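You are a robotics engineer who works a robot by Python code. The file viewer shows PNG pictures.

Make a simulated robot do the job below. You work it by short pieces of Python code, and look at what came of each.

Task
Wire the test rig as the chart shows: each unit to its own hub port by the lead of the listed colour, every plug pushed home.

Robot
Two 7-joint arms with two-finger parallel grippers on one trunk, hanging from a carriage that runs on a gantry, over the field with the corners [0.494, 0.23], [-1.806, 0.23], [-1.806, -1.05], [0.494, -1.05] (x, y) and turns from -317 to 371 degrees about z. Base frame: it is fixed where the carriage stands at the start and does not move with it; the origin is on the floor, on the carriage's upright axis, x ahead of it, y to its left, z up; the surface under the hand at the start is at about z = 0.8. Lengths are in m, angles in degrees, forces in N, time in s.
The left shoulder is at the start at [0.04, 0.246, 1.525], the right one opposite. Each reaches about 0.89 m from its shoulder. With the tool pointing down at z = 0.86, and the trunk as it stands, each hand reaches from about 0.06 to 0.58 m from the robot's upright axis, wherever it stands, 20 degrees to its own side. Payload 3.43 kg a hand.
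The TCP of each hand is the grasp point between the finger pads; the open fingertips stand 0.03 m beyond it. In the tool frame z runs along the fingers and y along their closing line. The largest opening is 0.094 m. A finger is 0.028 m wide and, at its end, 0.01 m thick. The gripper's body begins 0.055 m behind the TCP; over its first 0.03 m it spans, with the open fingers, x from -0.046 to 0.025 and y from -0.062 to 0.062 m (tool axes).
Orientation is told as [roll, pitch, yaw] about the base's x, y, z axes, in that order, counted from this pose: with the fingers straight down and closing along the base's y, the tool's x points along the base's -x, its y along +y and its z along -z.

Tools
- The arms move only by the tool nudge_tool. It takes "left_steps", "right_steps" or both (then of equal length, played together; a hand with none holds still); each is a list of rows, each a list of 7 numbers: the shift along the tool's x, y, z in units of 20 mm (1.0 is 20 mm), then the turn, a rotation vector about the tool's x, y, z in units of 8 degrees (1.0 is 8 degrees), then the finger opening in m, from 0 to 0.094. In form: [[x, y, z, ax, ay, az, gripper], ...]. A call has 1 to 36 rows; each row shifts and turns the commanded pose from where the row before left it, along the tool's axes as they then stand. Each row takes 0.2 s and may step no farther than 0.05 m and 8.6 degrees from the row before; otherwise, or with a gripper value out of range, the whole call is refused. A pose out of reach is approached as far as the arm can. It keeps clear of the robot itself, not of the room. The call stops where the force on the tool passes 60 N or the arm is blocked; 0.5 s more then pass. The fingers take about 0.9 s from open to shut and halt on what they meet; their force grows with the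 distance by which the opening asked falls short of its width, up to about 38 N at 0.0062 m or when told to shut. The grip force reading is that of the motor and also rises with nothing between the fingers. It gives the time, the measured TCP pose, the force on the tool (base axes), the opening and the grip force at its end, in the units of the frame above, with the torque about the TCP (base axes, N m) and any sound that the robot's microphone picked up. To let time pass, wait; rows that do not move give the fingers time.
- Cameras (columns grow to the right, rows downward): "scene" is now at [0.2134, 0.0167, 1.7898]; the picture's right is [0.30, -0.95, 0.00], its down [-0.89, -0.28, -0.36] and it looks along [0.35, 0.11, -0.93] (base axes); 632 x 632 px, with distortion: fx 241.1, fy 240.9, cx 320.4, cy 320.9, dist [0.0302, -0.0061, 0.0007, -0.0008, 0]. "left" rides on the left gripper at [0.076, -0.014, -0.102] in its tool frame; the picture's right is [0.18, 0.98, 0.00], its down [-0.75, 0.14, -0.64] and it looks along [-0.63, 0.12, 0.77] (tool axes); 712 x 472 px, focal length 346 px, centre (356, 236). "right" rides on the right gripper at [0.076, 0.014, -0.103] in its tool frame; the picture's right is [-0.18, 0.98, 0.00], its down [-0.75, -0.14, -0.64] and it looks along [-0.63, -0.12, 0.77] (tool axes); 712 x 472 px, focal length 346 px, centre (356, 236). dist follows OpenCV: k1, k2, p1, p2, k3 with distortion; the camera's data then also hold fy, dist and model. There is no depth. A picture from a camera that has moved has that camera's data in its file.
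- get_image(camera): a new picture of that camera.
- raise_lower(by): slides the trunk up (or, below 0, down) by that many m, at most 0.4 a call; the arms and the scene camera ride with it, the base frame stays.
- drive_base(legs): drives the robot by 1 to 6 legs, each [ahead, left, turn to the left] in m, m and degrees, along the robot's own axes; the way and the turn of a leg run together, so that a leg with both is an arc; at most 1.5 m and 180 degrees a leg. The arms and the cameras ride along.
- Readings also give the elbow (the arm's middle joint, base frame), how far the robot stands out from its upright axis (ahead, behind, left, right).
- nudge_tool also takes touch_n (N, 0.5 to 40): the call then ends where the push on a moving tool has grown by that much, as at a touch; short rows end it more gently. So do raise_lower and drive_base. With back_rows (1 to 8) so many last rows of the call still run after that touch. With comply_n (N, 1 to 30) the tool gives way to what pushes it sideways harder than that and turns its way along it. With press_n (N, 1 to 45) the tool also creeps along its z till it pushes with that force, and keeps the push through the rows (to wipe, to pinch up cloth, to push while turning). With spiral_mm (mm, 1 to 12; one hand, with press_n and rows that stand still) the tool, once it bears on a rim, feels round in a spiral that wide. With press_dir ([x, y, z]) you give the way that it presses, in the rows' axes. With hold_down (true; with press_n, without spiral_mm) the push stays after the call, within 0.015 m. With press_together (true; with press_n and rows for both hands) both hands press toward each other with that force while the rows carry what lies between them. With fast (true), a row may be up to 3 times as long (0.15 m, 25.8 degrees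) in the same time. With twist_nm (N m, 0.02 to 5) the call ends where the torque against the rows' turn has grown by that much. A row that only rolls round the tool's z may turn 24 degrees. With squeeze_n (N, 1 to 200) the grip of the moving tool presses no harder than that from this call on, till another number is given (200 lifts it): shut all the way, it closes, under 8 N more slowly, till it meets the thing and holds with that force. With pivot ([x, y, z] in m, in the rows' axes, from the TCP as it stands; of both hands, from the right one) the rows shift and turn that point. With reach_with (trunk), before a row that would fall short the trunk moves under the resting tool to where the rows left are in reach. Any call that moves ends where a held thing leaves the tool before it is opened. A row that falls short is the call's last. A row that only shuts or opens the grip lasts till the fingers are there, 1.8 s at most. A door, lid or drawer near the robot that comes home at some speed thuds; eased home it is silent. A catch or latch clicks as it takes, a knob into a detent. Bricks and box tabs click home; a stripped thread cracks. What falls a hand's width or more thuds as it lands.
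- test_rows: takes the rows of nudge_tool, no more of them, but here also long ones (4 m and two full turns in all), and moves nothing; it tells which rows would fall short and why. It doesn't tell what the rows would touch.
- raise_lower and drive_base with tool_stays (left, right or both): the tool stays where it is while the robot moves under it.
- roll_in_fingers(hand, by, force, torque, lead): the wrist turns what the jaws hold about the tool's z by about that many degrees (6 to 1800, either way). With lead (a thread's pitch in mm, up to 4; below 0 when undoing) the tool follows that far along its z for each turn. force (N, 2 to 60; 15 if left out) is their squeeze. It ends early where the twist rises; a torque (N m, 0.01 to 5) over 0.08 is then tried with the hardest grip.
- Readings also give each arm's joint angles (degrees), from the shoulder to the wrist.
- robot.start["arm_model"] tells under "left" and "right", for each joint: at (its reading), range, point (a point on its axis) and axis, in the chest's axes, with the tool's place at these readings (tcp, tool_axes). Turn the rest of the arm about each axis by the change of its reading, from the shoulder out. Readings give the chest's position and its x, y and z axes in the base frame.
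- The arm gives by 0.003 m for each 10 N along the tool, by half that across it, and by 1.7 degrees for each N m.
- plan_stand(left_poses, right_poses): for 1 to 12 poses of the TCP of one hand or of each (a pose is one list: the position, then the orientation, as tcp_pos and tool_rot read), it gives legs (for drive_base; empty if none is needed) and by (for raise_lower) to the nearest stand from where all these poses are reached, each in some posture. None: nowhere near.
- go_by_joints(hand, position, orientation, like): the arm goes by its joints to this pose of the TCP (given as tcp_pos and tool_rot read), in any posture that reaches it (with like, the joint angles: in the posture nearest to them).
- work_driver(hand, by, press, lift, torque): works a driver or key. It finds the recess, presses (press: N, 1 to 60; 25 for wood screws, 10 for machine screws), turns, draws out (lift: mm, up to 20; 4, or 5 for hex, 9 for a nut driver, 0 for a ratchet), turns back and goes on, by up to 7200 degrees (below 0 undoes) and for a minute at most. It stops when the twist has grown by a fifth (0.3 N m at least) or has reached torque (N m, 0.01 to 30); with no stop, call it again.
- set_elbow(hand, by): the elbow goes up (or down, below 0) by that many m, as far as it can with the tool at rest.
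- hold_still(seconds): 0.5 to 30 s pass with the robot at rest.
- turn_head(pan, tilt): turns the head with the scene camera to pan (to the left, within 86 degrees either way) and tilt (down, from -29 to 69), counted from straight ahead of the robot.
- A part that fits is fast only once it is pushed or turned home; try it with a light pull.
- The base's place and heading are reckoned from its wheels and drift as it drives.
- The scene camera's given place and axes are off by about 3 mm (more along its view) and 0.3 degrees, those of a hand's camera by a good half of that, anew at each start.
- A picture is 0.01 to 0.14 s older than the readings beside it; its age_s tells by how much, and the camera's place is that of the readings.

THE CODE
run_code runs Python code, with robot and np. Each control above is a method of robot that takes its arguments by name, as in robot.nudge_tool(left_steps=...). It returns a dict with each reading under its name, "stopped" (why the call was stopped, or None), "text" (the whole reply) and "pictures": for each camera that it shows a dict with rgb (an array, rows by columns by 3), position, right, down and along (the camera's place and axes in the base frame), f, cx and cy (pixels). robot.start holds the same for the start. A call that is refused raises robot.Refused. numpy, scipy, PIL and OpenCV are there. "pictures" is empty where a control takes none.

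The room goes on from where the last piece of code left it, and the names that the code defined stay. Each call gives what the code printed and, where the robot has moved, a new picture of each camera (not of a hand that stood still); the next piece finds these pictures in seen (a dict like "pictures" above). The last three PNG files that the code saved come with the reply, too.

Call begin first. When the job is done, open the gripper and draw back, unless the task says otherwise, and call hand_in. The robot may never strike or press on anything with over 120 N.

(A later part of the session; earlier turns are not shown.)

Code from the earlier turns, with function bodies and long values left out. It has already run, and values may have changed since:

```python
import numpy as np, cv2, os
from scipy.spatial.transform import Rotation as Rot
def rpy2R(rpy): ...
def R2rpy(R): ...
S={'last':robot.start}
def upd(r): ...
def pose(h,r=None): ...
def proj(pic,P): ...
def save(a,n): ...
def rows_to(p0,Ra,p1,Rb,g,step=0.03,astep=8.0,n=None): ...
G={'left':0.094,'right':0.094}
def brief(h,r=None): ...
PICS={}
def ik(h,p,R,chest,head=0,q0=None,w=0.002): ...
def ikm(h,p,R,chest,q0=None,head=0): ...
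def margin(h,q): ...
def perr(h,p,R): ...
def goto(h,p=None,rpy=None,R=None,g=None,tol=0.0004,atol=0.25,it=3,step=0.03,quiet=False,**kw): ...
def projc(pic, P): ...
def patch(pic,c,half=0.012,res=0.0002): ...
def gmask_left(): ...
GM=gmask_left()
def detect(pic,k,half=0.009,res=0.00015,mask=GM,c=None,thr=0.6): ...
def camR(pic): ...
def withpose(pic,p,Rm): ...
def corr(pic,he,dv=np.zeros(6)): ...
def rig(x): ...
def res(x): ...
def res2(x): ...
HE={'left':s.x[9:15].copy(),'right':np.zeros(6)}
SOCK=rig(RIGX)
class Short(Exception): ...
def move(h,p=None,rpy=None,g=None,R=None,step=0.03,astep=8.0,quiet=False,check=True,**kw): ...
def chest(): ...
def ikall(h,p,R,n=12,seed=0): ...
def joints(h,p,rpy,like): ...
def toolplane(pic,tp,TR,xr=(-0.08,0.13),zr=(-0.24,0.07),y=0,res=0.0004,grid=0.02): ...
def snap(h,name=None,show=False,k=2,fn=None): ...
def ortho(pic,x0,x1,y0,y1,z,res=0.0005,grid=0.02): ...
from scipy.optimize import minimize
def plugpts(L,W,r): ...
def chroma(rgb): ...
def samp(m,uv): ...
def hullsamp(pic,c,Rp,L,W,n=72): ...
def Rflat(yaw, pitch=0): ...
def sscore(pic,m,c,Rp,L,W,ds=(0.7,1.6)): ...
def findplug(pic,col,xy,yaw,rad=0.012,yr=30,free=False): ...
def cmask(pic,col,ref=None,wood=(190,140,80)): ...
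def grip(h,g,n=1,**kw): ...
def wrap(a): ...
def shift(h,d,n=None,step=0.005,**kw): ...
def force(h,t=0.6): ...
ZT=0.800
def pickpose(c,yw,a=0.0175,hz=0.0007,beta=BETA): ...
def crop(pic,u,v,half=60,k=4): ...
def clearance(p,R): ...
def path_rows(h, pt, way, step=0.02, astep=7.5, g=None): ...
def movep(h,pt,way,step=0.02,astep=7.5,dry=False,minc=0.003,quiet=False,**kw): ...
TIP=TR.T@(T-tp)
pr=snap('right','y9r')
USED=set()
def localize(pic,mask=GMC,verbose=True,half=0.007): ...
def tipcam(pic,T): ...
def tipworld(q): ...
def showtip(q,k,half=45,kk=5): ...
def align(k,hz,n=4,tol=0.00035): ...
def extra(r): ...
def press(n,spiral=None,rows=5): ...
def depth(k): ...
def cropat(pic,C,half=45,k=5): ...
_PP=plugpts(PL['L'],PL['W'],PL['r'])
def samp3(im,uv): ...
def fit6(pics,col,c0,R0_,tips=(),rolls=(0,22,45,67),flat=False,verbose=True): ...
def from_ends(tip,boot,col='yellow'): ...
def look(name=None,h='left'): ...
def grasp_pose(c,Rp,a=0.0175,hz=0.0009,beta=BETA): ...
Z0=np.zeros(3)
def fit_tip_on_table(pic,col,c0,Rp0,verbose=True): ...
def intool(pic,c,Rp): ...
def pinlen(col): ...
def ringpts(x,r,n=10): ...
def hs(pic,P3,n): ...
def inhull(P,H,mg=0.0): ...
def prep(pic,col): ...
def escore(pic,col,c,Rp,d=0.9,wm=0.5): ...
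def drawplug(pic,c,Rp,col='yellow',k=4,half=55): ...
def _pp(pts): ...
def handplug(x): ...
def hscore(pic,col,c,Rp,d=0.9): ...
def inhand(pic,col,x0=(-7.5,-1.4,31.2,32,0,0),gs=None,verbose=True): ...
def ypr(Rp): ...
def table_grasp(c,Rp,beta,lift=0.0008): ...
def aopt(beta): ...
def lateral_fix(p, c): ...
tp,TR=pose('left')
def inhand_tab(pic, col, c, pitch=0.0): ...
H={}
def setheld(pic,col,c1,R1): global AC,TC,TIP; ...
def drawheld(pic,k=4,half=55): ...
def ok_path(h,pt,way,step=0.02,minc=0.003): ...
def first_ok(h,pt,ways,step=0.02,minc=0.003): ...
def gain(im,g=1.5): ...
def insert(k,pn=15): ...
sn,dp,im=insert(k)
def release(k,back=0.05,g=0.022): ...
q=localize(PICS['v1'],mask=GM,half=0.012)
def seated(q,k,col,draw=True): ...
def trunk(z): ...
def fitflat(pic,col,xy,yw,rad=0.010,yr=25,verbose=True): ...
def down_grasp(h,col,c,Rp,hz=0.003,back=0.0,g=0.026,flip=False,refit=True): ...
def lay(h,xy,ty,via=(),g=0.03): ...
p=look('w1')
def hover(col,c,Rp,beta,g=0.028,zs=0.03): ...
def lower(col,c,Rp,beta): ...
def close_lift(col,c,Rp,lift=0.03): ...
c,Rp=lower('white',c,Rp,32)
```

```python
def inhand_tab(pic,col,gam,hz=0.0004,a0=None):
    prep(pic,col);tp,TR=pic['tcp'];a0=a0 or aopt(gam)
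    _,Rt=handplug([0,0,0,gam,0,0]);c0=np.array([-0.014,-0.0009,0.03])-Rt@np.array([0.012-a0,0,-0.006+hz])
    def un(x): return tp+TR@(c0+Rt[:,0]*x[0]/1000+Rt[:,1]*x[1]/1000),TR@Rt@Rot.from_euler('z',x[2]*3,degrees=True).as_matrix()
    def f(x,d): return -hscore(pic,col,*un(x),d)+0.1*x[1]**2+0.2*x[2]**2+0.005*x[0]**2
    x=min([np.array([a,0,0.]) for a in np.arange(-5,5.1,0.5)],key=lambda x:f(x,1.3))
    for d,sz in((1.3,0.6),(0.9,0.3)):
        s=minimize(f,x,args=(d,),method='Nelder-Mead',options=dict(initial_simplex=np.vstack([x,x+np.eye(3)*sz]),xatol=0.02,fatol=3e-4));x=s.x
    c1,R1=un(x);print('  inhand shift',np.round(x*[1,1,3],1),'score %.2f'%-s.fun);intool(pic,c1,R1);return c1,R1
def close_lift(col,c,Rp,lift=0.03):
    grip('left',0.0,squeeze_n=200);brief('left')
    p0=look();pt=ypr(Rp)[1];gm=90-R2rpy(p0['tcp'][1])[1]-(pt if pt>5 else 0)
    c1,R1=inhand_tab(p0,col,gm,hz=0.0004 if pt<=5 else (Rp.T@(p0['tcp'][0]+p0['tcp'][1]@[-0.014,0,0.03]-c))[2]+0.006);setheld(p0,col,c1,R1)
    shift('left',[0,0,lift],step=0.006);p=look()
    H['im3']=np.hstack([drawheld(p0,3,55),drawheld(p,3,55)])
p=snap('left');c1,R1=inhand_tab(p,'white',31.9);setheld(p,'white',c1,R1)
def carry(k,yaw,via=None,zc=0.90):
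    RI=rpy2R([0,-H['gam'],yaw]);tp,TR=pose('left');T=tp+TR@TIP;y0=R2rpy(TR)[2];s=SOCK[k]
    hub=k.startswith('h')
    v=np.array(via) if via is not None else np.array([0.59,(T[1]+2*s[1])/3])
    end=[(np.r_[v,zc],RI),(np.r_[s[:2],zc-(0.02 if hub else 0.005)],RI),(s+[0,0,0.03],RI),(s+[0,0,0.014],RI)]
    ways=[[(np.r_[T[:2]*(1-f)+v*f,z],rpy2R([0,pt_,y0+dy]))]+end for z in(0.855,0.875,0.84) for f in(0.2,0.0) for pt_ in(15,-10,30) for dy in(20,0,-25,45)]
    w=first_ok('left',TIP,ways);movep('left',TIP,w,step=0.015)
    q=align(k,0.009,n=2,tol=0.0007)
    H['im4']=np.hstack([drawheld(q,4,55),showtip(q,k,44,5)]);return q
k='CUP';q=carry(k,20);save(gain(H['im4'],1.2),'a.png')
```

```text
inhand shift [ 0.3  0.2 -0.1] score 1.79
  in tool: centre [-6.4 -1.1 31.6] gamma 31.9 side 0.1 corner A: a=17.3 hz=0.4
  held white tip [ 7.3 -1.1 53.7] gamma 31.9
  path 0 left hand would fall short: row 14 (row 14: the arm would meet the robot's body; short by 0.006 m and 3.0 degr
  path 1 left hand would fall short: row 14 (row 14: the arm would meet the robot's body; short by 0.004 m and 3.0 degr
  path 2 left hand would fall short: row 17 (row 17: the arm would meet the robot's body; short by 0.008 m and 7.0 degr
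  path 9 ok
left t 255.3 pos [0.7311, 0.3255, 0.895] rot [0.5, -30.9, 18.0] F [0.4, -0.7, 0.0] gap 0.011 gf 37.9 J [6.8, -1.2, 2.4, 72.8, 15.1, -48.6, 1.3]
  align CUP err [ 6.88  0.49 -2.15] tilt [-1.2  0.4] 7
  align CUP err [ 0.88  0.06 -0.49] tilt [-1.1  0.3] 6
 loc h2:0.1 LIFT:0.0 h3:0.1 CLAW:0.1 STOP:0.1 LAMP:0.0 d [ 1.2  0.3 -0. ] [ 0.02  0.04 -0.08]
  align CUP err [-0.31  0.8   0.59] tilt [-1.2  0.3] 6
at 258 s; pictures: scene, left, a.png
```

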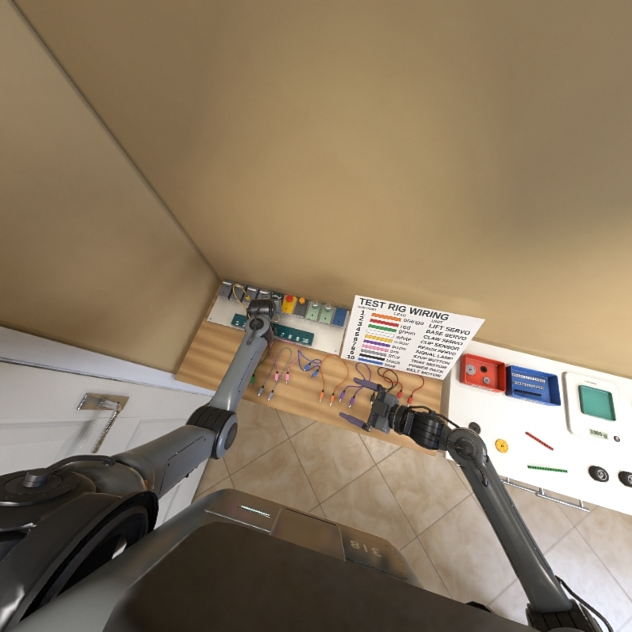

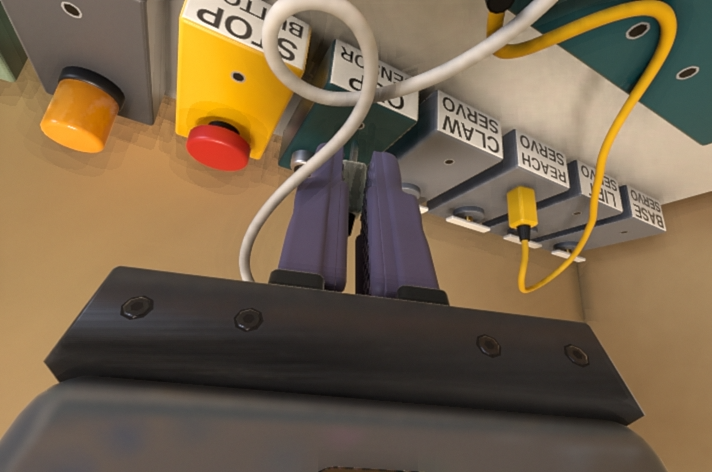

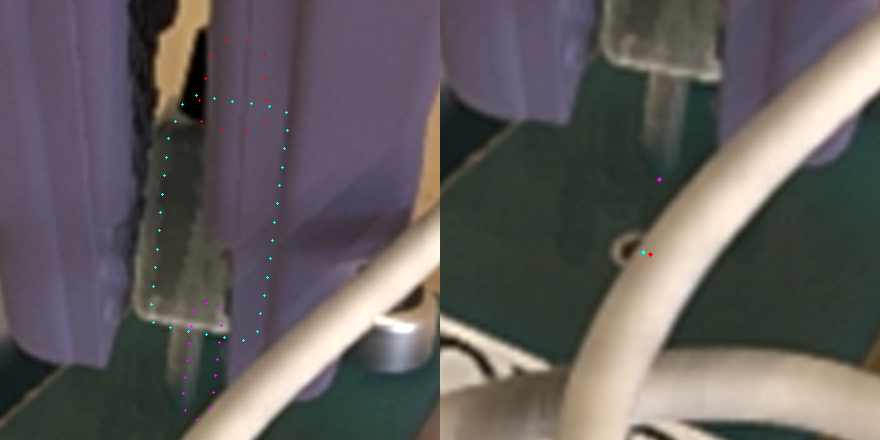

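```python
def mount(h,names):
    ts=[];Rs=[]
    for n in names:
        p=PICS[n];tp,TR=p['tcp'];ts.append(TR.T@(p['position']-tp));Rs.append(TR.T@camR(p))
    ts=np.array(ts);print(np.round(ts*1000,1))
    t=np.median(ts,0);good=np.linalg.norm(ts-t,axis=1)<0.0004
    return ts[good].mean(0),Rot.from_matrix(np.array(Rs)[good]).mean().as_matrix()
MT={'left':mount('left',['c%d'%i for i in range(8)]+['s1','s2','s3','p1','p2'])}
st=robot.start;tp,TR=pose('right',st);pr=st['pictures']['right'];MT['right']=(TR.T@(pr['position']-tp),TR.T@camR(pr))
print(MT)
def snap(h,name=None):
    p=robot.get_image(camera=h)['pictures'][h]
    if h!='scene':
        TR=camR(p)@MT[h][1].T;p['tcp']=(p['position']-TR@MT[h][0],TR);p=corr(p,HE[h]);p['hand']=h
    if name: PICS[name]=p
    return p
sn,dp,im=insert(k);print(sn,dp);save(gain(im,1.3),'a.png')
```

```text
[[  75.7  -13.3 -103. ]
 [  76.7  -13.1 -102.2]
 [  77.1  -13.5 -101.1]
 [  75.6  -12.9 -102.4]
 [  76.2  -13.8 -102.1]
 [  75.1  -12.6 -100. ]
 [  77.1  -13.7 -101.9]
 [  76.6  -13.7 -100.7]
 [  75.2  -13.5 -102. ]
 [  75.5  -13.4 -100. ]
 [  77.   -13.6 -100.9]
 [  76.9  -14.6 -100.6]
 [  76.5  -14.1 -102.2]]
code65:8: RuntimeWarning: Mean of empty slice.
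  return ts[good].mean(0),Rot.from_matrix(np.array(Rs)[good]).mean().as_matrix()
numpy/_core/_methods.py:136: RuntimeWarning: invalid value encountered in divide
  ret = um.true_divide(
Traceback (most recent call last):
  File "code65", line 9, in <module>
    MT={'left':mount('left',['c%d'%i for i in range(8)]+['s1','s2','s3','p1','p2'])}
               ~~~~~^^^^^^^^^^^^^^^^^^^^^^^^^^^^^^^^^^^^^^^^^^^^^^^^^^^^^^^^^^^^^^^
  File "code65", line 8, in mount
    return ts[good].mean(0),Rot.from_matrix(np.array(Rs)[good]).mean().as_matrix()
                            ~~~~~~~~~~~~~~~~~~~~~~~~~~~~~~~~~~~~~~~~^^
ValueError: Mean of an empty rotation set is undefined.
at 258 s; pictures: none, as the robot has not moved
```

```python
names=['c%d'%i for i in range(8)]+['s1','s2','s3','p1','p2']
MT={'left':(np.array([0.0763,-0.0137,-0.1017]),Rot.from_matrix(np.array([PICS[n]['tcp'][1].T@camR(PICS[n]) for n in names])).mean().as_matrix())}
M=np.diag([1,-1,1.]);MT['right']=(np.array([0.076,0.014,-0.1026]),M@MT['left'][1]@np.diag([-1,1,1.]))
print(MT)
def snap(h,name=None):
    p=robot.get_image(camera=h)['pictures'][h]
    if h!='scene':
        TR=camR(p)@MT[h][1].T;p['tcp']=(p['position']-TR@MT[h][0],TR);p=corr(p,HE[h]);p['hand']=h
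    if name: PICS[name]=p
    return p
sn,dp,im=insert(k);print(sn,dp);save(gain(im,1.3),'a.png')
```

```text
{'left': (array([ 0.0763, -0.0137, -0.1017]), array([[ 1.83991871e-01, -7.53542162e-01, -6.31126929e-01],
       [ 9.82927762e-01,  1.41105297e-01,  1.18077560e-01],
       [ 7.89325791e-05, -6.42077491e-01,  7.66639739e-01]])), 'right': (array([ 0.076 ,  0.014 , -0.1026]), array([[-1.83991871e-01, -7.53542162e-01, -6.31126929e-01],
       [ 9.82927762e-01, -1.41105297e-01, -1.18077560e-01],
       [-7.89325791e-05, -6.42077491e-01,  7.66639739e-01]]))}
STOPPED: stopped in row 6 (left hand): the force on the tool changed by as much as was asked; the commanded pose now lies on the row's line, as far along as the tool got
stopped in row 6 (left hand): the force on the tool changed by as much as was asked; the commanded pose now lies on the row's line, as far along as the tool got
tip-socket mm [ 1.57  0.79 -0.64] 6
STOPPED: stopped in row 5 (left hand): it sank and bears again, or is held from two sides; the commanded pose is now the measured one
the left tool went since the first touch: [-0.0026, -0.0012, -0.0136] | heard: snap | stopped in row 5 (left hand): it sank and bears again, or is held from two sides; the commanded pose is now the measured one
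left t 264.8 pos [0.7365, 0.3266, 0.8681] rot [0.5, -32.0, 18.2] F [0.4, 0.0, 0.4] gap 0.011 gf 37.7 J [8.9, -1.4, 3.1, 65.7, 13.6, -42.6, 2.6]
tip-socket mm [ -0.14  -0.19 -14.29] 6
True 0.014292079121936307
at 265 s; pictures: scene, left, a.png
```

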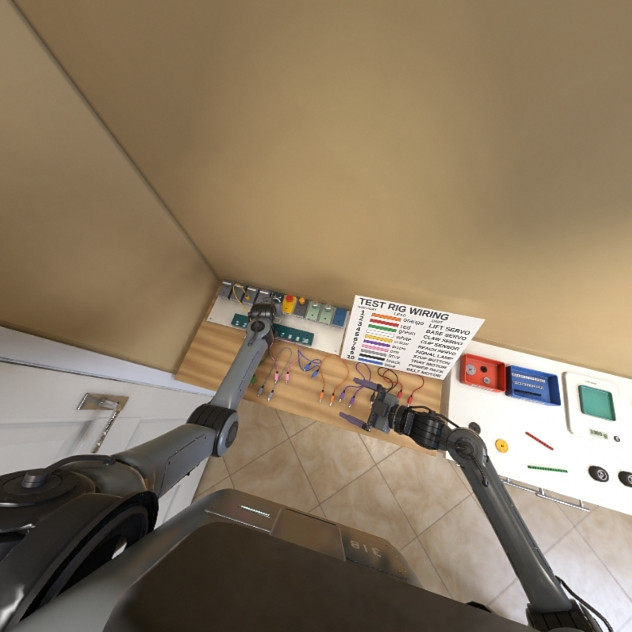

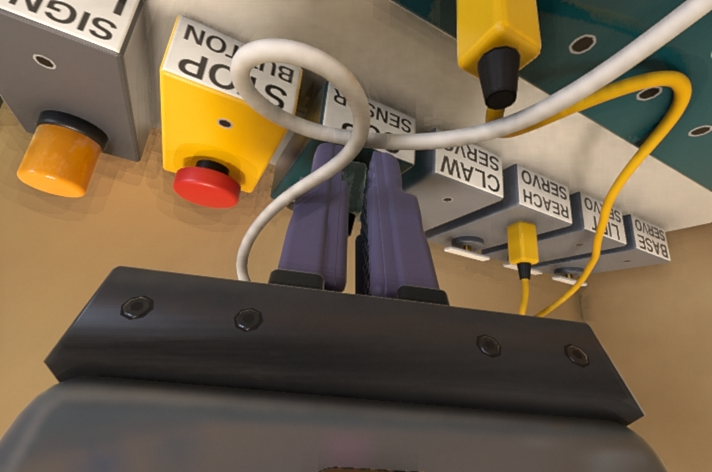

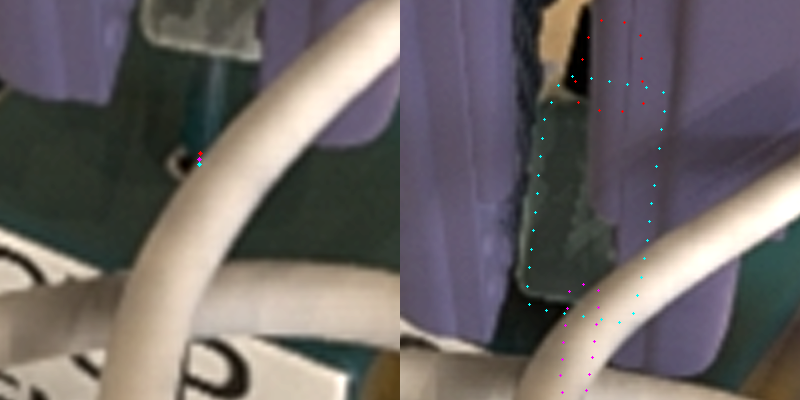

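```python
def release(k,back=0.06,g=0.022,up=0.5):
    grip('left',g);USED.add(k)
    tp,TR=pose('left');H['yaw_'+k]=R2rpy(TR)[2]
    d=-TR[:,2]+[0,0,up];r=shift('left',d/np.linalg.norm(d)*back,step=0.006,touch_n=5);extra(r)
r=press(16,rows=4)
release(k)
q=localize(look());a=seated(q,k,'white')
movep('left',Z0,[([0.66,0.33,0.99],rpy2R([0,-25,10])),([0.56,0.40,0.96],rpy2R([0,-12,0]))])
grip('left',0.094)
p=look('w2');save(np.hstack([cv2.resize(a,(650,650)),ortho(p,0.46,0.72,0.26,0.56,0.806,0.0004)[:650]]),'a.png')
```

```text
left t 265.7 pos [0.7364, 0.3265, 0.8679] rot [0.5, -32.3, 18.3] F [-7.4, -0.5, 16.2] gap 0.011 gf 37.7 J [8.8, -1.4, 3.0, 65.6, 13.7, -42.1, 2.7]

 loc h1:0.0 h2:0.1 h3:0.1 CLAW:0.1 STOP:0.1 LAMP:0.1 d [ 0.1  0.1 -0.4] [-0.01  0.03 -0.01]
 seat CUP white gap mm 0.2 (edge 37)
left t 273.2 pos [0.5593, 0.4001, 0.9583] rot [0.0, -12.4, 0.0] F [-0.8, 1.1, 0.2] gap 0.0218 gf 0.0 J [-7.0, -10.9, 31.4, 105.6, -11.1, -83.4, -22.3]
at 275 s; pictures: scene, left, a.png
```

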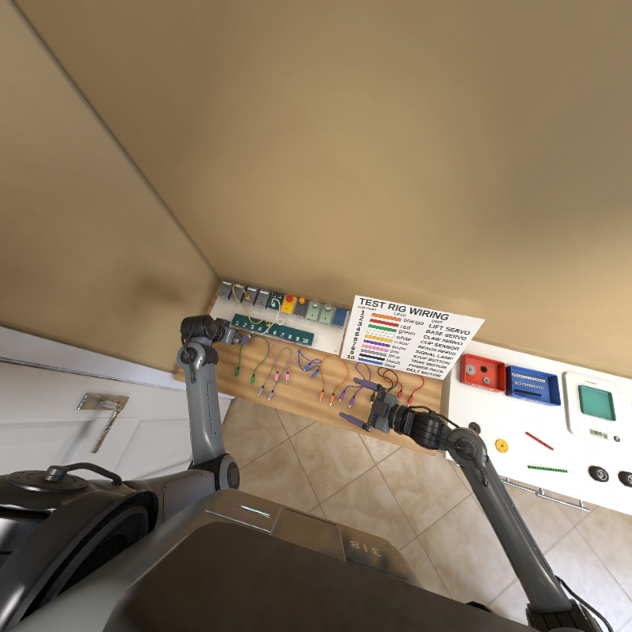

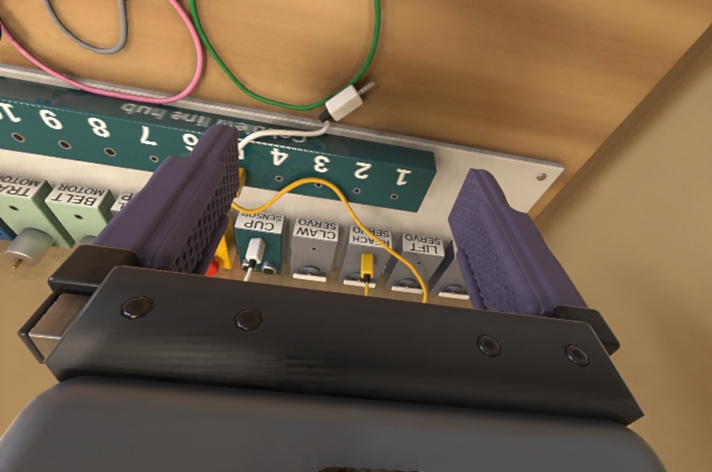

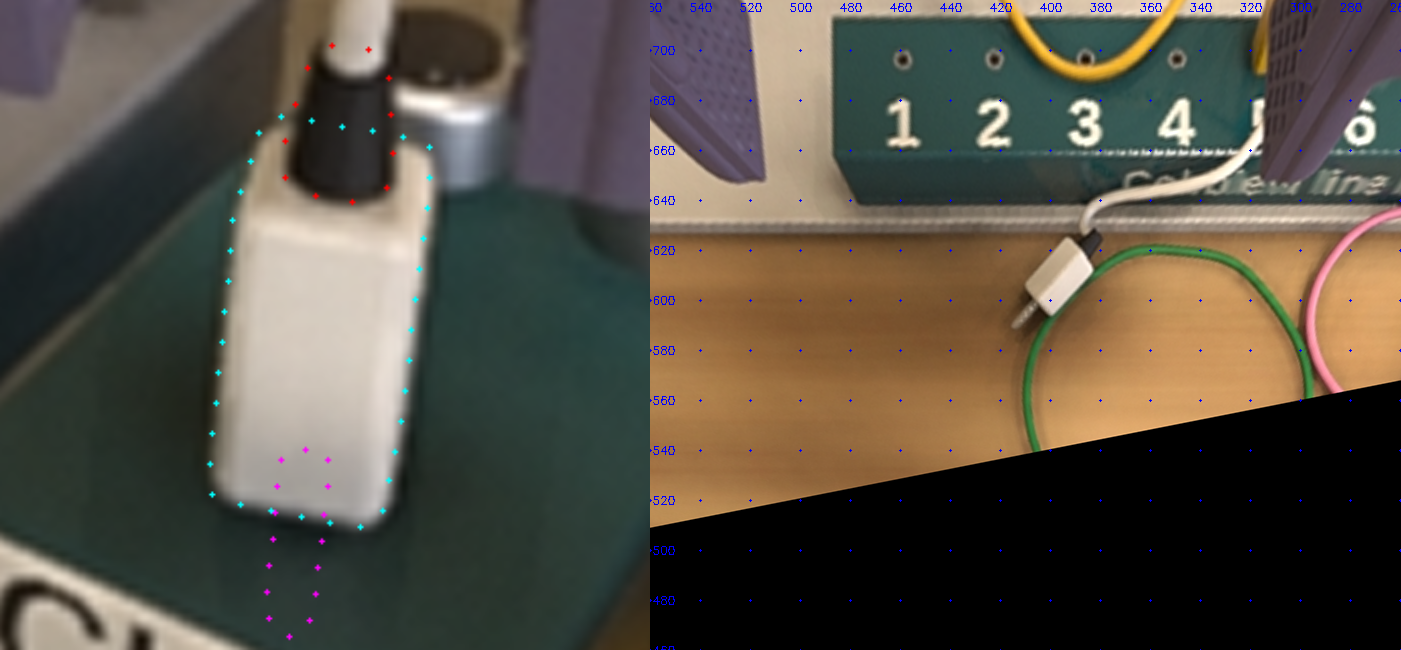

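```python
G['left']=0.06
movep('left',Z0,[([0.585,0.41,0.90],rpy2R([0,-5,-30]))])
pa=look('w3')
c,Rp=fit6([pa,PICS['w2']],'white',np.array([0.606,0.396,0.809]),Rflat(144,5))
save(np.hstack([drawplug(pa,c,Rp,'white',4,60),drawplug(PICS['w2'],c,Rp,'white',4,60)]),'a.png')
```

```text
left t 276.4 pos [0.5851, 0.4106, 0.8988] rot [-0.1, -4.8, -30.1] F [0.3, -0.3, 0.4] gap 0.06 gf 0.0 J [0.3, -1.3, 29.1, 85.7, -22.7, -82.5, -37.0]
white c [0.6049 0.396  0.8132] yaw,pitch,roll [130.7  15.6  12.9] scores [np.float64(1.55), np.float64(1.55), np.float64(1.55), np.float64(1.52)]
at 277 s; pictures: scene, left, a.png
```

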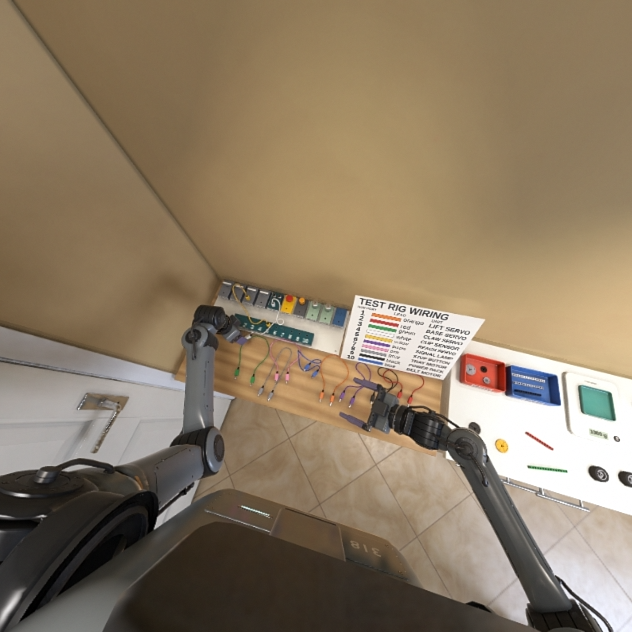

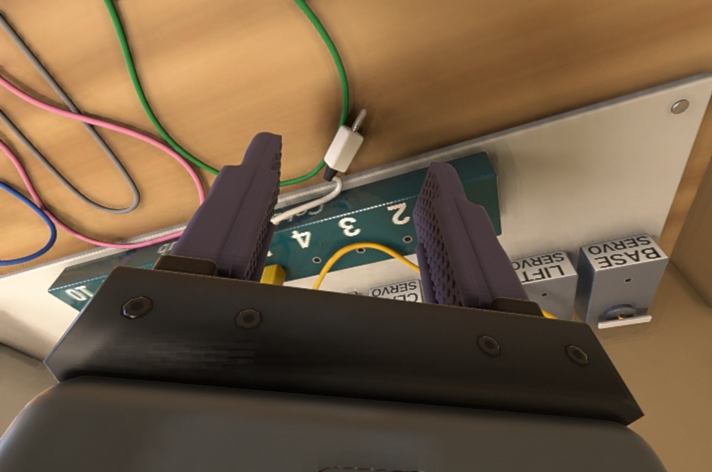

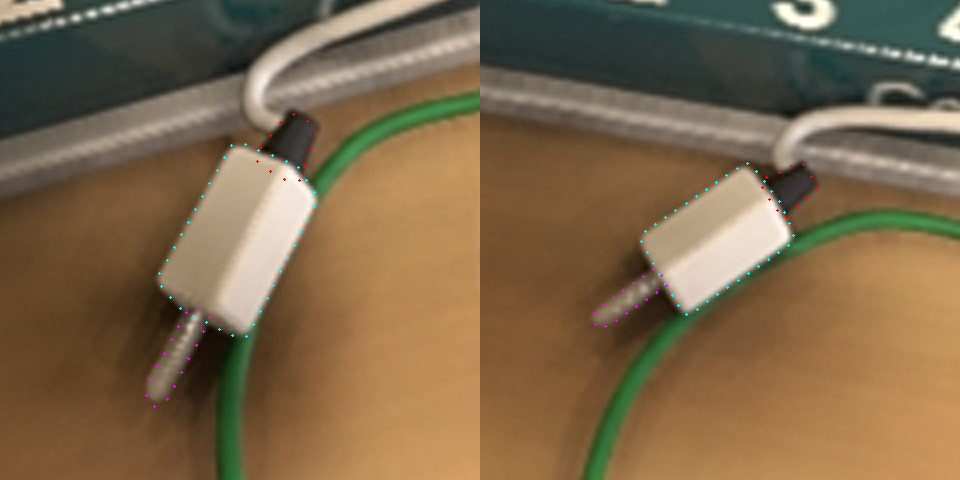

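```python
def square_grasp(c,Rp,fwd=0.003,hz=0.002,roll=0.4,g=0.025,h='left'):
    y,pt,ro=ypr(Rp);Rq=Rot.from_euler('ZYX',[y,pt,ro*roll],degrees=True).as_matrix()
    R=Rq@np.diag([1,-1,-1.]);tip=c+Rq@[fwd,0,-0.006+hz]+R[:,1]*(0.001 if h=='left' else 0)
    low=min((tip+R@[a,b,0])[2] for a in(-.014,.014) for b in(-.022,.022))
    if low<ZT+0.0015: tip=tip+[0,0,ZT+0.0015-low]
    gp=tip-R[:,2]*0.03;G[h]=g
    movep(h,Z0,[(gp-R[:,2]*0.04,R)],quiet=True,minc=-0.005)
    goto(h,gp-R[:,2]*0.016,R=R,it=1,step=0.008,quiet=True)
    goto(h,gp,R=R,it=1,step=0.004,quiet=True,touch_n=6)
    a=crop(look(h=h),352,170,55,3)
    grip(h,0.0,squeeze_n=15);brief(h);H['hz']=hz
    H['im']=np.hstack([a,crop(look(h=h),352,170,55,3)])
    gap=S['last'][h+'_finger_gap']
    if not 0.009<gap<0.0135: raise Short('gap %.4f'%gap)
    shift(h,[0,0,0.015],step=0.005)
square_grasp(c,Rp)
movep('left',Z0,[([0.565,0.43,0.85],rpy2R([0,0,-65]))],step=0.006,astep=4,touch_n=4)
p=look('w4');save(H['im'],'a.png')
```

```text
left t 283.7 pos [0.6001, 0.404, 0.8356] rot [-5.2, -15.6, -49.1] F [-0.7, -0.1, 0.4] gap 0.0112 gf 15.3 J [9.8, 0.7, 41.3, 63.1, -35.8, -73.2, -56.6]
left t 287.4 pos [0.565, 0.4278, 0.8515] rot [-0.4, -0.2, -65.2] F [-0.8, -0.8, -0.5] gap 0.0111 gf 15.0 J [-0.3, 8.1, 22.4, 74.4, -32.5, -75.2, -56.4]
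at 288 s; pictures: scene, left, a.png
```

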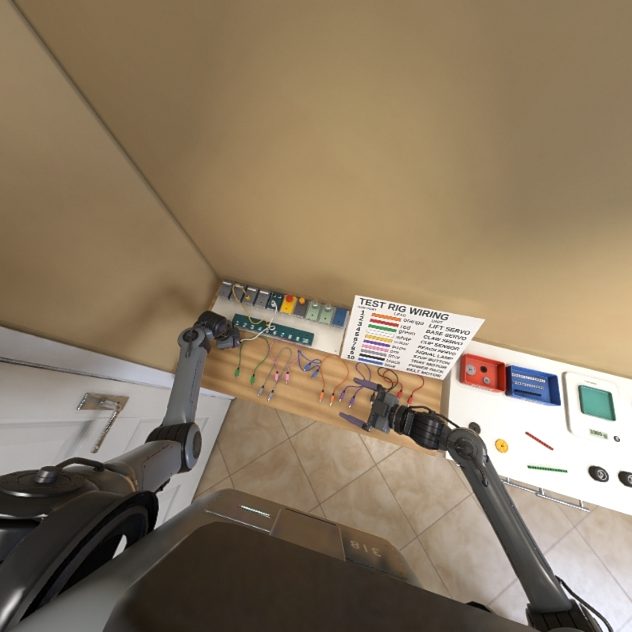

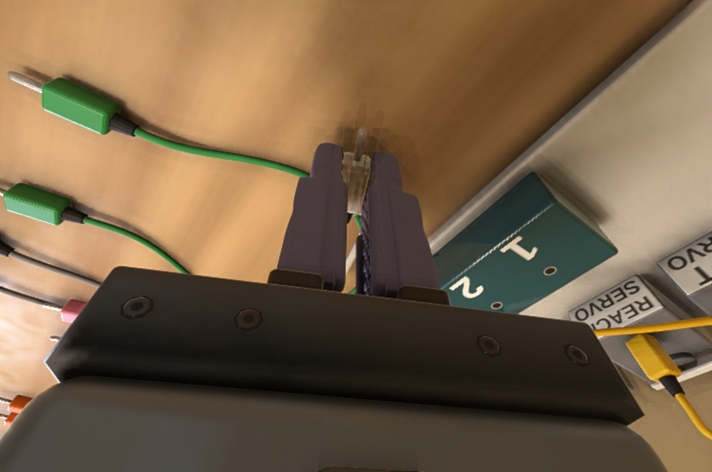

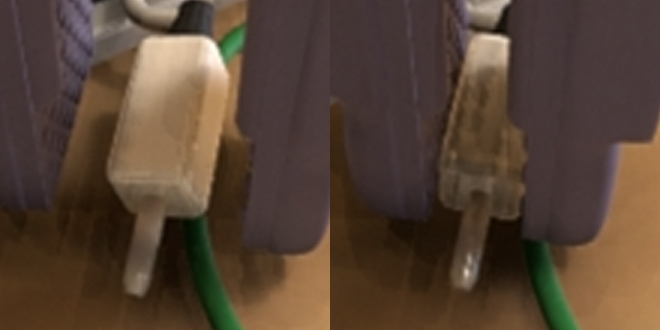

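```python
def scene_crop(k=6):
    sc=snap('scene');uv=proj(sc,[[0.60,0.33,0.82]])[0];u,v=int(uv[0]),int(uv[1])
    return cv2.resize(sc['rgb'][v-55:v+50,u-70:u+95],None,fx=k,fy=k,interpolation=cv2.INTER_CUBIC)
movep('left',Z0,[([0.55,0.45,0.847],rpy2R([0,0,-65]))],step=0.004,astep=4,touch_n=3)
goto('left',[0.55,0.45,0.833],[0,0,-65],it=1,step=0.004,touch_n=4)
grip('left',0.03);shift('left',[0,0,0.045],step=0.008)
upd(robot.hold_still(seconds=1));p=look('w5')
c,Rp=fitflat(p,'white',(0.555,0.442),120,rad=0.02,yr=40)
c,Rp=fit_tip_on_table(p,'white',c,Rp)
save(drawplug(p,c,Rp,'white',4,60),'a.png');save(scene_crop(5),'b.png')
```

```text
left t 289.8 pos [0.5506, 0.4511, 0.8455] rot [0.1, 0.0, -65.0] F [-0.5, 0.5, -0.5] gap 0.0111 gf 15.0 J [-1.8, 9.2, 24.8, 74.1, -33.9, -73.4, -57.3]
STOPPED: stopped in row 4 (left hand): the force on the tool changed by as much as was asked; the commanded pose now lies on the row's line, as far along as the tool got
err mm [ 0.7  0.5 -2.1] [ 0.   0.1 -0. ] left t 291.3 pos [0.5493, 0.4495, 0.8351] rot [0.1, -0.1, -65.0] F [0.0, -0.9, 0.6] gap 0.0111 gf 14.9 J [-1.7, 10.0, 23.3, 72.0, -32.7, -71.5, -57.3]
  white flat at [0.5373 0.4224] yaw 116.5 score 0.41
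white c [0.536  0.4228 0.8077] ypr [117.3  -2.5 -20.2] [np.float64(0.51), np.float64(0.49), np.float64(0.32)]
at 295 s; pictures: scene, left, a.png, b.png
```

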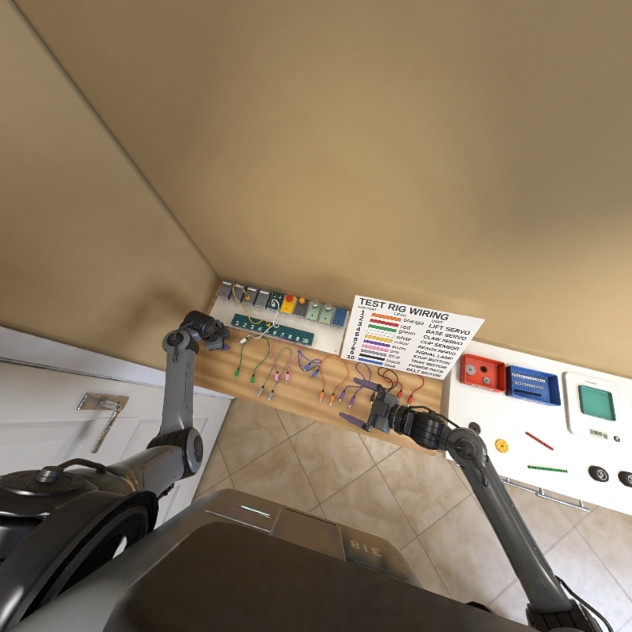

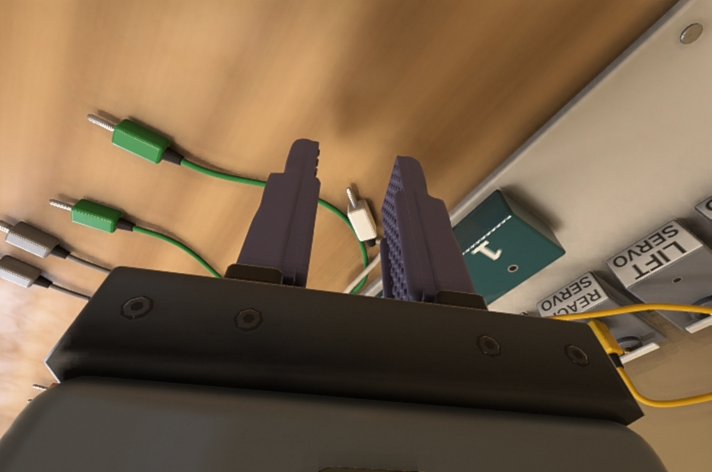

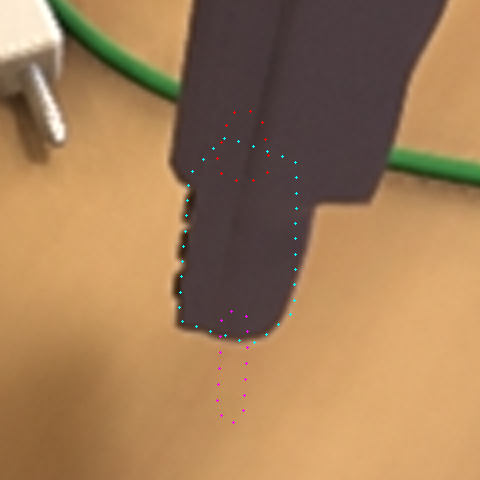

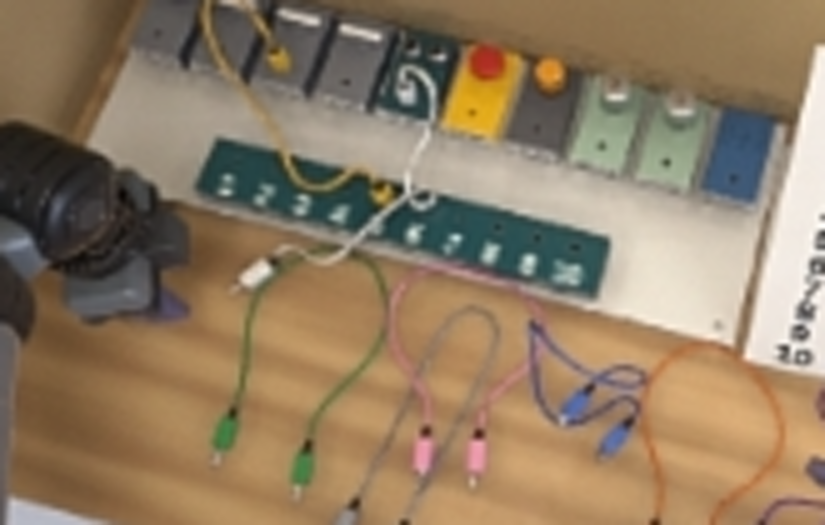

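```python
def Rside(yaw,roll):
    # right tool horizontal, pointing to heading yaw; roll 0: tool x down, roll 90: tool x toward the robot
    return rpy2R([0,-90,yaw])@Rot.from_euler('z',roll,degrees=True).as_matrix()
print(np.round(Rside(75,90),2),np.round(Rside(75,-90),2))
for ch in([0.183,0.02,1.45],[0.183,0.10,1.45]):
  for P in([0.55,0.28,0.93],[0.58,0.37,0.93],[0.54,0.10,0.93]):
    for yaw in(65,80):
      out=[]
      for roll in(0,-90):
        R=Rside(yaw,roll);q,e,Pj=ik('right',np.array(P)-0.022*R[:,2],R,np.array(ch),q0=np.array([0,35,-30,90,-45,10,15+roll]))
        out.append((np.round(q).astype(int).tolist(),round(e,2)))
      print(ch[1],P,yaw,out)
```

```text
[[-0.97 -0.    0.26]
 [ 0.26  0.    0.97]
 [-0.    1.   -0.  ]] [[ 0.97 -0.    0.26]
 [-0.26 -0.    0.97]
 [-0.   -1.   -0.  ]]
0.02 [0.55, 0.28, 0.93] 65 [([15, -3, -75, 54, 10, 27, 19], np.float64(0.0)), ([16, -3, -76, 53, 11, 27, -70], np.float64(0.0))]
0.02 [0.55, 0.28, 0.93] 80 [([24, -3, -77, 48, -4, 36, 20], np.float64(0.0)), ([24, -2, -78, 48, -3, 36, -69], np.float64(0.0))]
0.02 [0.58, 0.37, 0.93] 65 [([21, -23, -67, 25, 4, 34, 13], np.float64(0.13)), ([21, -23, -67, 25, 4, 34, -77], np.float64(0.13))]
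0.02 [0.58, 0.37, 0.93] 80 [([30, -23, -81, 19, 0, 42, 26], np.float64(0.2)), ([30, -23, -81, 19, 0, 42, -64], np.float64(0.2))]
0.02 [0.54, 0.1, 0.93] 65 [([6, 23, -62, 78, -2, 30, 15], np.float64(0.0)), ([6, 24, -64, 78, 0, 30, -74], np.float64(0.0))]
0.02 [0.54, 0.1, 0.93] 80 [([14, 23, -62, 71, -22, 38, 11], np.float64(0.0)), ([16, 24, -66, 72, -16, 38, -76], np.float64(0.0))]
0.1 [0.55, 0.28, 0.93] 65 [([12, 10, -70, 67, 5, 27, 17], np.float64(0.0)), ([13, 10, -72, 67, 8, 27, -71], np.float64(0.0))]
0.1 [0.55, 0.28, 0.93] 80 [([20, 10, -71, 61, -12, 35, 16], np.float64(0.0)), ([21, 11, -73, 61, -9, 35, -72], np.float64(0.0))]
0.1 [0.58, 0.37, 0.93] 65 [([19, -7, -74, 46, 9, 30, 21], np.float64(0.0)), ([19, -7, -75, 46, 10, 30, -68], np.float64(0.0))]
0.1 [0.58, 0.37, 0.93] 80 [([28, -8, -79, 37, -3, 40, 24], np.float64(0.0)), ([28, -8, -79, 37, -2, 40, -65], np.float64(0.0))]
0.1 [0.54, 0.1, 0.93] 65 [([0, 30, -51, 82, -12, 35, 12], np.float64(0.0)), ([1, 31, -53, 82, -10, 35, -77], np.float64(0.0))]
0.1 [0.54, 0.1, 0.93] 80 [([12, 31, -57, 74, -26, 43, 9], np.float64(0.0)), ([12, 31, -58, 74, -25, 43, -80], np.float64(0.0))]
at 295 s; pictures: none, as the robot has not moved
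```

```python
movep('left',Z0,[([0.52,0.38,0.97],rpy2R([0,-15,-10]))]);grip('left',0.094)
move('right',[0.44,-0.12,1.03],[0,-62,80])
r=upd(robot.drive_base(legs=[[0,0.08,0]]));print(r['robot x, y, heading'],r['chest position'])
trunk(1.465)
CAL=[]
for p_,o_ in [([0.60,0.27,0.97],[0,-12,0]),([0.63,0.47,0.99],[0,-12,5]),([0.64,0.22,0.97],[0,-15,-25])]:
    movep('left',Z0,[(p_,rpy2R(o_))],quiet=True);CAL.append(look())
movep('left',Z0,[([0.56,0.46,1.0],rpy2R([0,-25,0]))])
for p in CAL: localize(p,mask=GM,half=0.012)
```

```text
left t 298.9 pos [0.5226, 0.3786, 0.9725] rot [0.1, -14.8, -9.5] F [-0.3, 0.2, 0.8] gap 0.0301 gf 0.0 J [-17.5, 38.0, 3.2, 109.9, -66.5, -50.5, 71.3]
right t 301.1 pos [0.4395, -0.1218, 1.0296] rot [-0.3, -61.8, 80.2] F [-0.4, -0.4, 0.2] gap 0.094 gf 0.0 J [-23.7, 47.1, -15.6, 115.8, -48.0, 6.0, 11.8]
[0.1838, 0.1016, 0.6] [0.1822, 0.1016, 1.4866]
STOPPED: stopped in row 6 (left hand): the arm was blocked; the commanded pose is now the measured one
STOPPED: stopped in row 6 (left hand): the arm was blocked (forearm on something outside); the commanded pose is now the measured one
left t 314.2 pos [0.6176, 0.2778, 0.9818] rot [-0.2, -17.7, -17.5] F [-0.1, -0.9, -0.1] gap 0.0939 gf 0.0 J [35.3, 42.9, -61.7, 104.5, -63.4, -46.8, 107.2]
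 loc h4:0.0 h6:0.0 h7:0.0 h8:0.0 h10:0.0 d [0.2 0.5 1.2] [ 0.04 -0.04 -0.01]
 loc h2:0.0 h4:0.0 h6:0.0 h7:0.0 h8:0.0 h9:0.0 d [ 0.4 -0.2  0.6] [-0.03 -0.04  0.05]
 loc h3:0.3 h4:0.2 h6:0.1 h7:0.0 h8:0.1 h9:0.0 h10:0.1 d [0.2 0.3 0. ] [ 0.03 -0.01  0.03]
at 314 s; hardest press of base, trunk or arm so far: 87 N; pictures: scene, right, left
```

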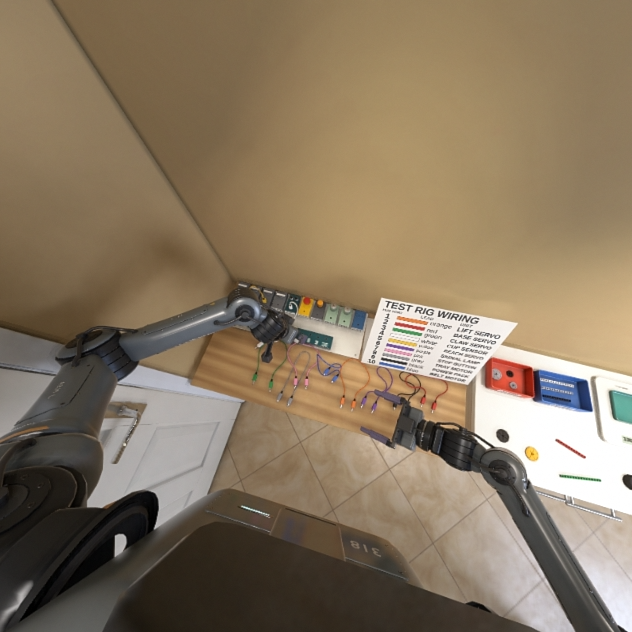

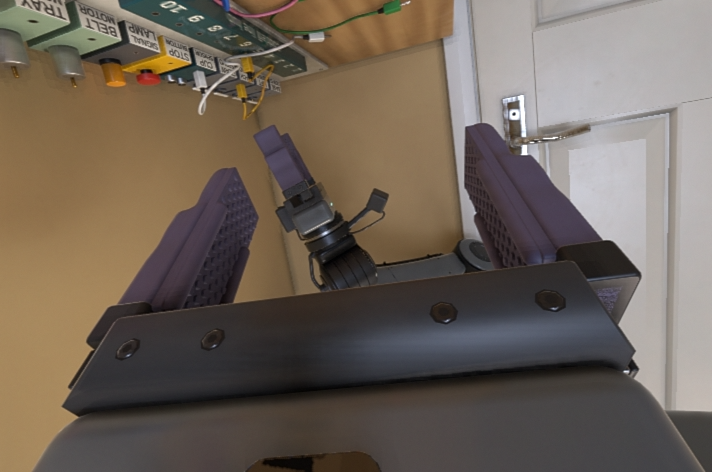

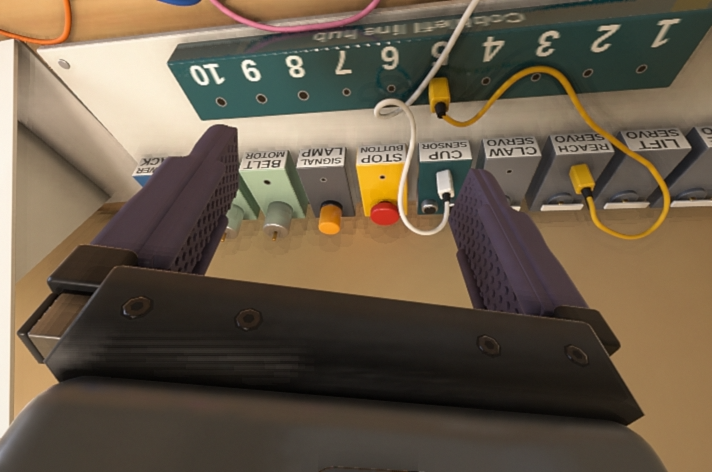

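```python
print(S['last']['left_elbow'],S['last']['stands out'])
class Blocked(Exception): pass
def upd(r):
    S['last']=r;st=r.get('stopped')
    if st:
        if 'changed by as much as was asked' in st: print('  (touch)')
        elif 'it sank and bears' in st: pass
        else:
            print('STOPPED:',st)
            if 'blocked' in st or '60' in st or 'left the tool' in st or 'leaves' in st: raise Blocked(st)
    return r
r=upd(robot.drive_base(legs=[[0,-0.09,0]]));print(r['robot x, y, heading'],r['chest position'],r['left_elbow'],r['stands out'])
r=upd(robot.set_elbow(hand='left',by=-0.06));brief('left');print(r['left_elbow'],r['stands out'])
```

```text
[0.3851, 0.555, 1.2523] [0.473, 0.104, 0.538, 0.579]
[0.1836, 0.0082, 0.1] [0.1836, 0.0033, 1.4639] [0.3901, 0.4629, 1.2563] [0.473, 0.104, 0.535, 0.582]
left t 316.5 pos [0.6186, 0.1824, 0.9818] rot [-0.1, -17.8, -17.6] F [0.0, 0.0, 0.8] gap 0.0939 gf 0.0 J [18.6, 33.8, -36.8, 103.1, -71.9, -56.7, 95.3]
[0.3422, 0.4255, 1.1961] [0.473, 0.104, 0.502, 0.579]
at 316 s; hardest press of base, trunk or arm so far: 87 N; pictures: scene, right, left
```

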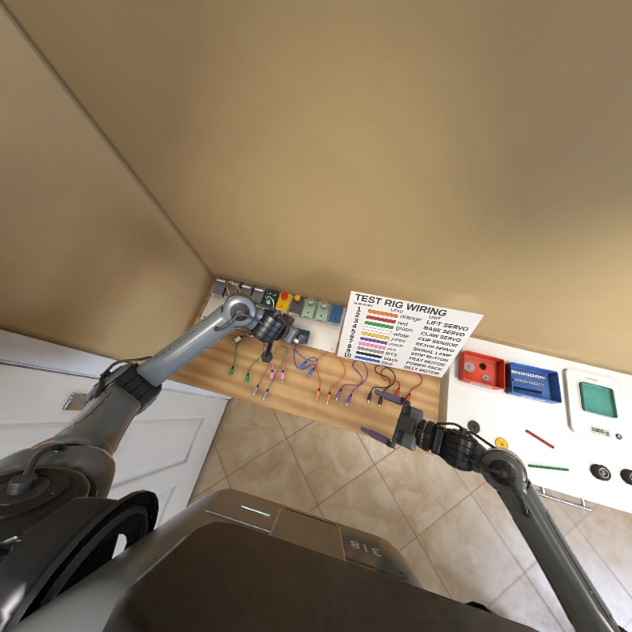

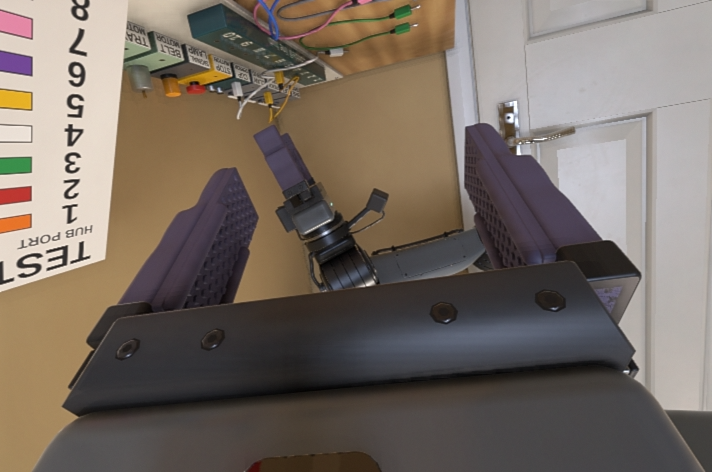

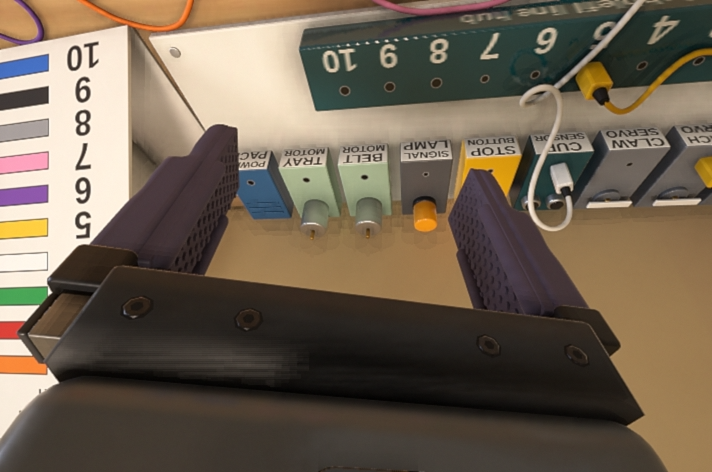

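```python
def wallgap(): r=S['last'];return 0.638-(r['chest position'][1]+r['stands out'][2])
def guard():
    r=S['last']
    if r['left_elbow'][1]>0.49: raise Blocked('guard: elbow at y %.3f'%r['left_elbow'][1])
    if wallgap()<0.02: raise Blocked('guard: wall gap %.3f'%wallgap())
def run_rows(h,rows,**kw):
    i=0
    while i<len(rows):
        n=6 if (h=='right' or wallgap()>0.15) else (3 if wallgap()>0.07 else 2)
        ch=rows[i:i+n];i+=n
        r=upd(robot.nudge_tool(**{h+'_steps':ch},**kw))
        if 'out of reach' in r['text']: raise Short([l for l in r['text'].split('\n') if 'out of reach' in l][0])
        if h=='left': guard()
        if r['stopped']: break
    return r
def move(h,p=None,rpy=None,g=None,R=None,step=0.03,astep=8.0,quiet=False,check=True,**kw):
    p0,Ra=pose(h)
    p1=p0 if p is None else np.array(p,float)
    Rb=R if R is not None else (Ra if rpy is None else rpy2R(rpy))
    gg=G[h] if g is None else g
    rows=rows_to(p0,Ra,p1,Rb,gg,step,astep)
    big=np.linalg.norm(p1-p0)>0.025 or np.linalg.norm(perr(h,p1,Rb)[1])>6
    if check and (np.linalg.norm(p1-p0)>0.02 or len(rows)>1):
        t=robot.test_rows(**{h+'_steps':rows[:36]})['text']
        if 'every row is in reach' not in t: raise Short(t)
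    G[h]=gg
    r=run_rows(h,rows,**kw) if big else upd(robot.nudge_tool(**{h+'_steps':rows},**kw))
    if not quiet: brief(h)
    return r
def movep(h,pt,way,step=0.02,astep=7.5,dry=False,minc=0.003,quiet=False,**kw):
    rows,cl=path_rows(h,np.array(pt,float),way,step,astep)
    if min(cl.values())<minc or dry: print('clear',{k:round(float(v),3) for k,v in cl.items()})
    if min(cl.values())<minc and not dry: raise Short('clearance')
    t=robot.test_rows(**{h+'_steps':rows[:36]})['text']
    if dry: print(len(rows),t);return
    if 'every row is in reach' not in t: raise Short(t)
    r=run_rows(h,rows,**kw)
    if not quiet: brief(h)
    return r
def brief(h,r=None):
    r=r or S['last']
    print(h[0].upper(),r[h+'_tcp_pos'],r[h+'_tool_rot'],'F',r[h+'_wrist_force'],'gap',r[h+'_finger_gap'],'J',[round(x) for x in r[h+'_joint angles']],'wall %.2f'%wallgap())
r=upd(robot.set_elbow(hand='left',by=-0.08));brief('left');print(r['left_elbow'])
CAL=[look()]
for p_,o_ in [([0.62,0.27,0.97],[0,-18,0]),([0.63,0.40,0.99],[0,-20,5])]:
    movep('left',Z0,[(p_,rpy2R(o_))]);CAL.append(look())
for p in CAL: localize(p,mask=GM,half=0.014)
```

```text
L [0.6189, 0.1821, 0.9807] [-0.3, -17.8, -17.6] F [0.1, 0.3, 0.1] gap 0.0939 J [2, 8, -3, 103, -74, -77, 62] wall 0.29
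[0.2658, 0.2947, 1.1323]
L [0.6203, 0.2711, 0.9711] [-0.3, -18.1, -0.2] F [-0.2, 0.3, 0.1] gap 0.0939 J [-3, 12, 4, 104, -63, -75, 62] wall 0.24
L [0.631, 0.3995, 0.9895] [0.2, -20.0, 5.3] F [1.5, -0.4, 0.4] gap 0.0939 J [0, 15, 22, 98, -74, -70, 61] wall 0.12
 loc h6:0.1 h7:0.0 h8:0.0 h9:0.0 h10:0.0 d [ 0.7 -0.  -1.1] [-0.02 -0.03 -0.04]
 loc h4:0.0 h6:0.0 h7:0.0 h8:0.0 h9:0.0 h10:0.0 d [-0.6 -0.2  0.6] [-0.04  0.02 -0.01]
 loc h1:0.1 h2:0.1 h3:0.4 h4:0.1 d [0.3 0.6 0.4] [ 0.08 -0.03 -0.06]
at 323 s; hardest press of base, trunk or arm so far: 87 N; pictures: scene, left
```

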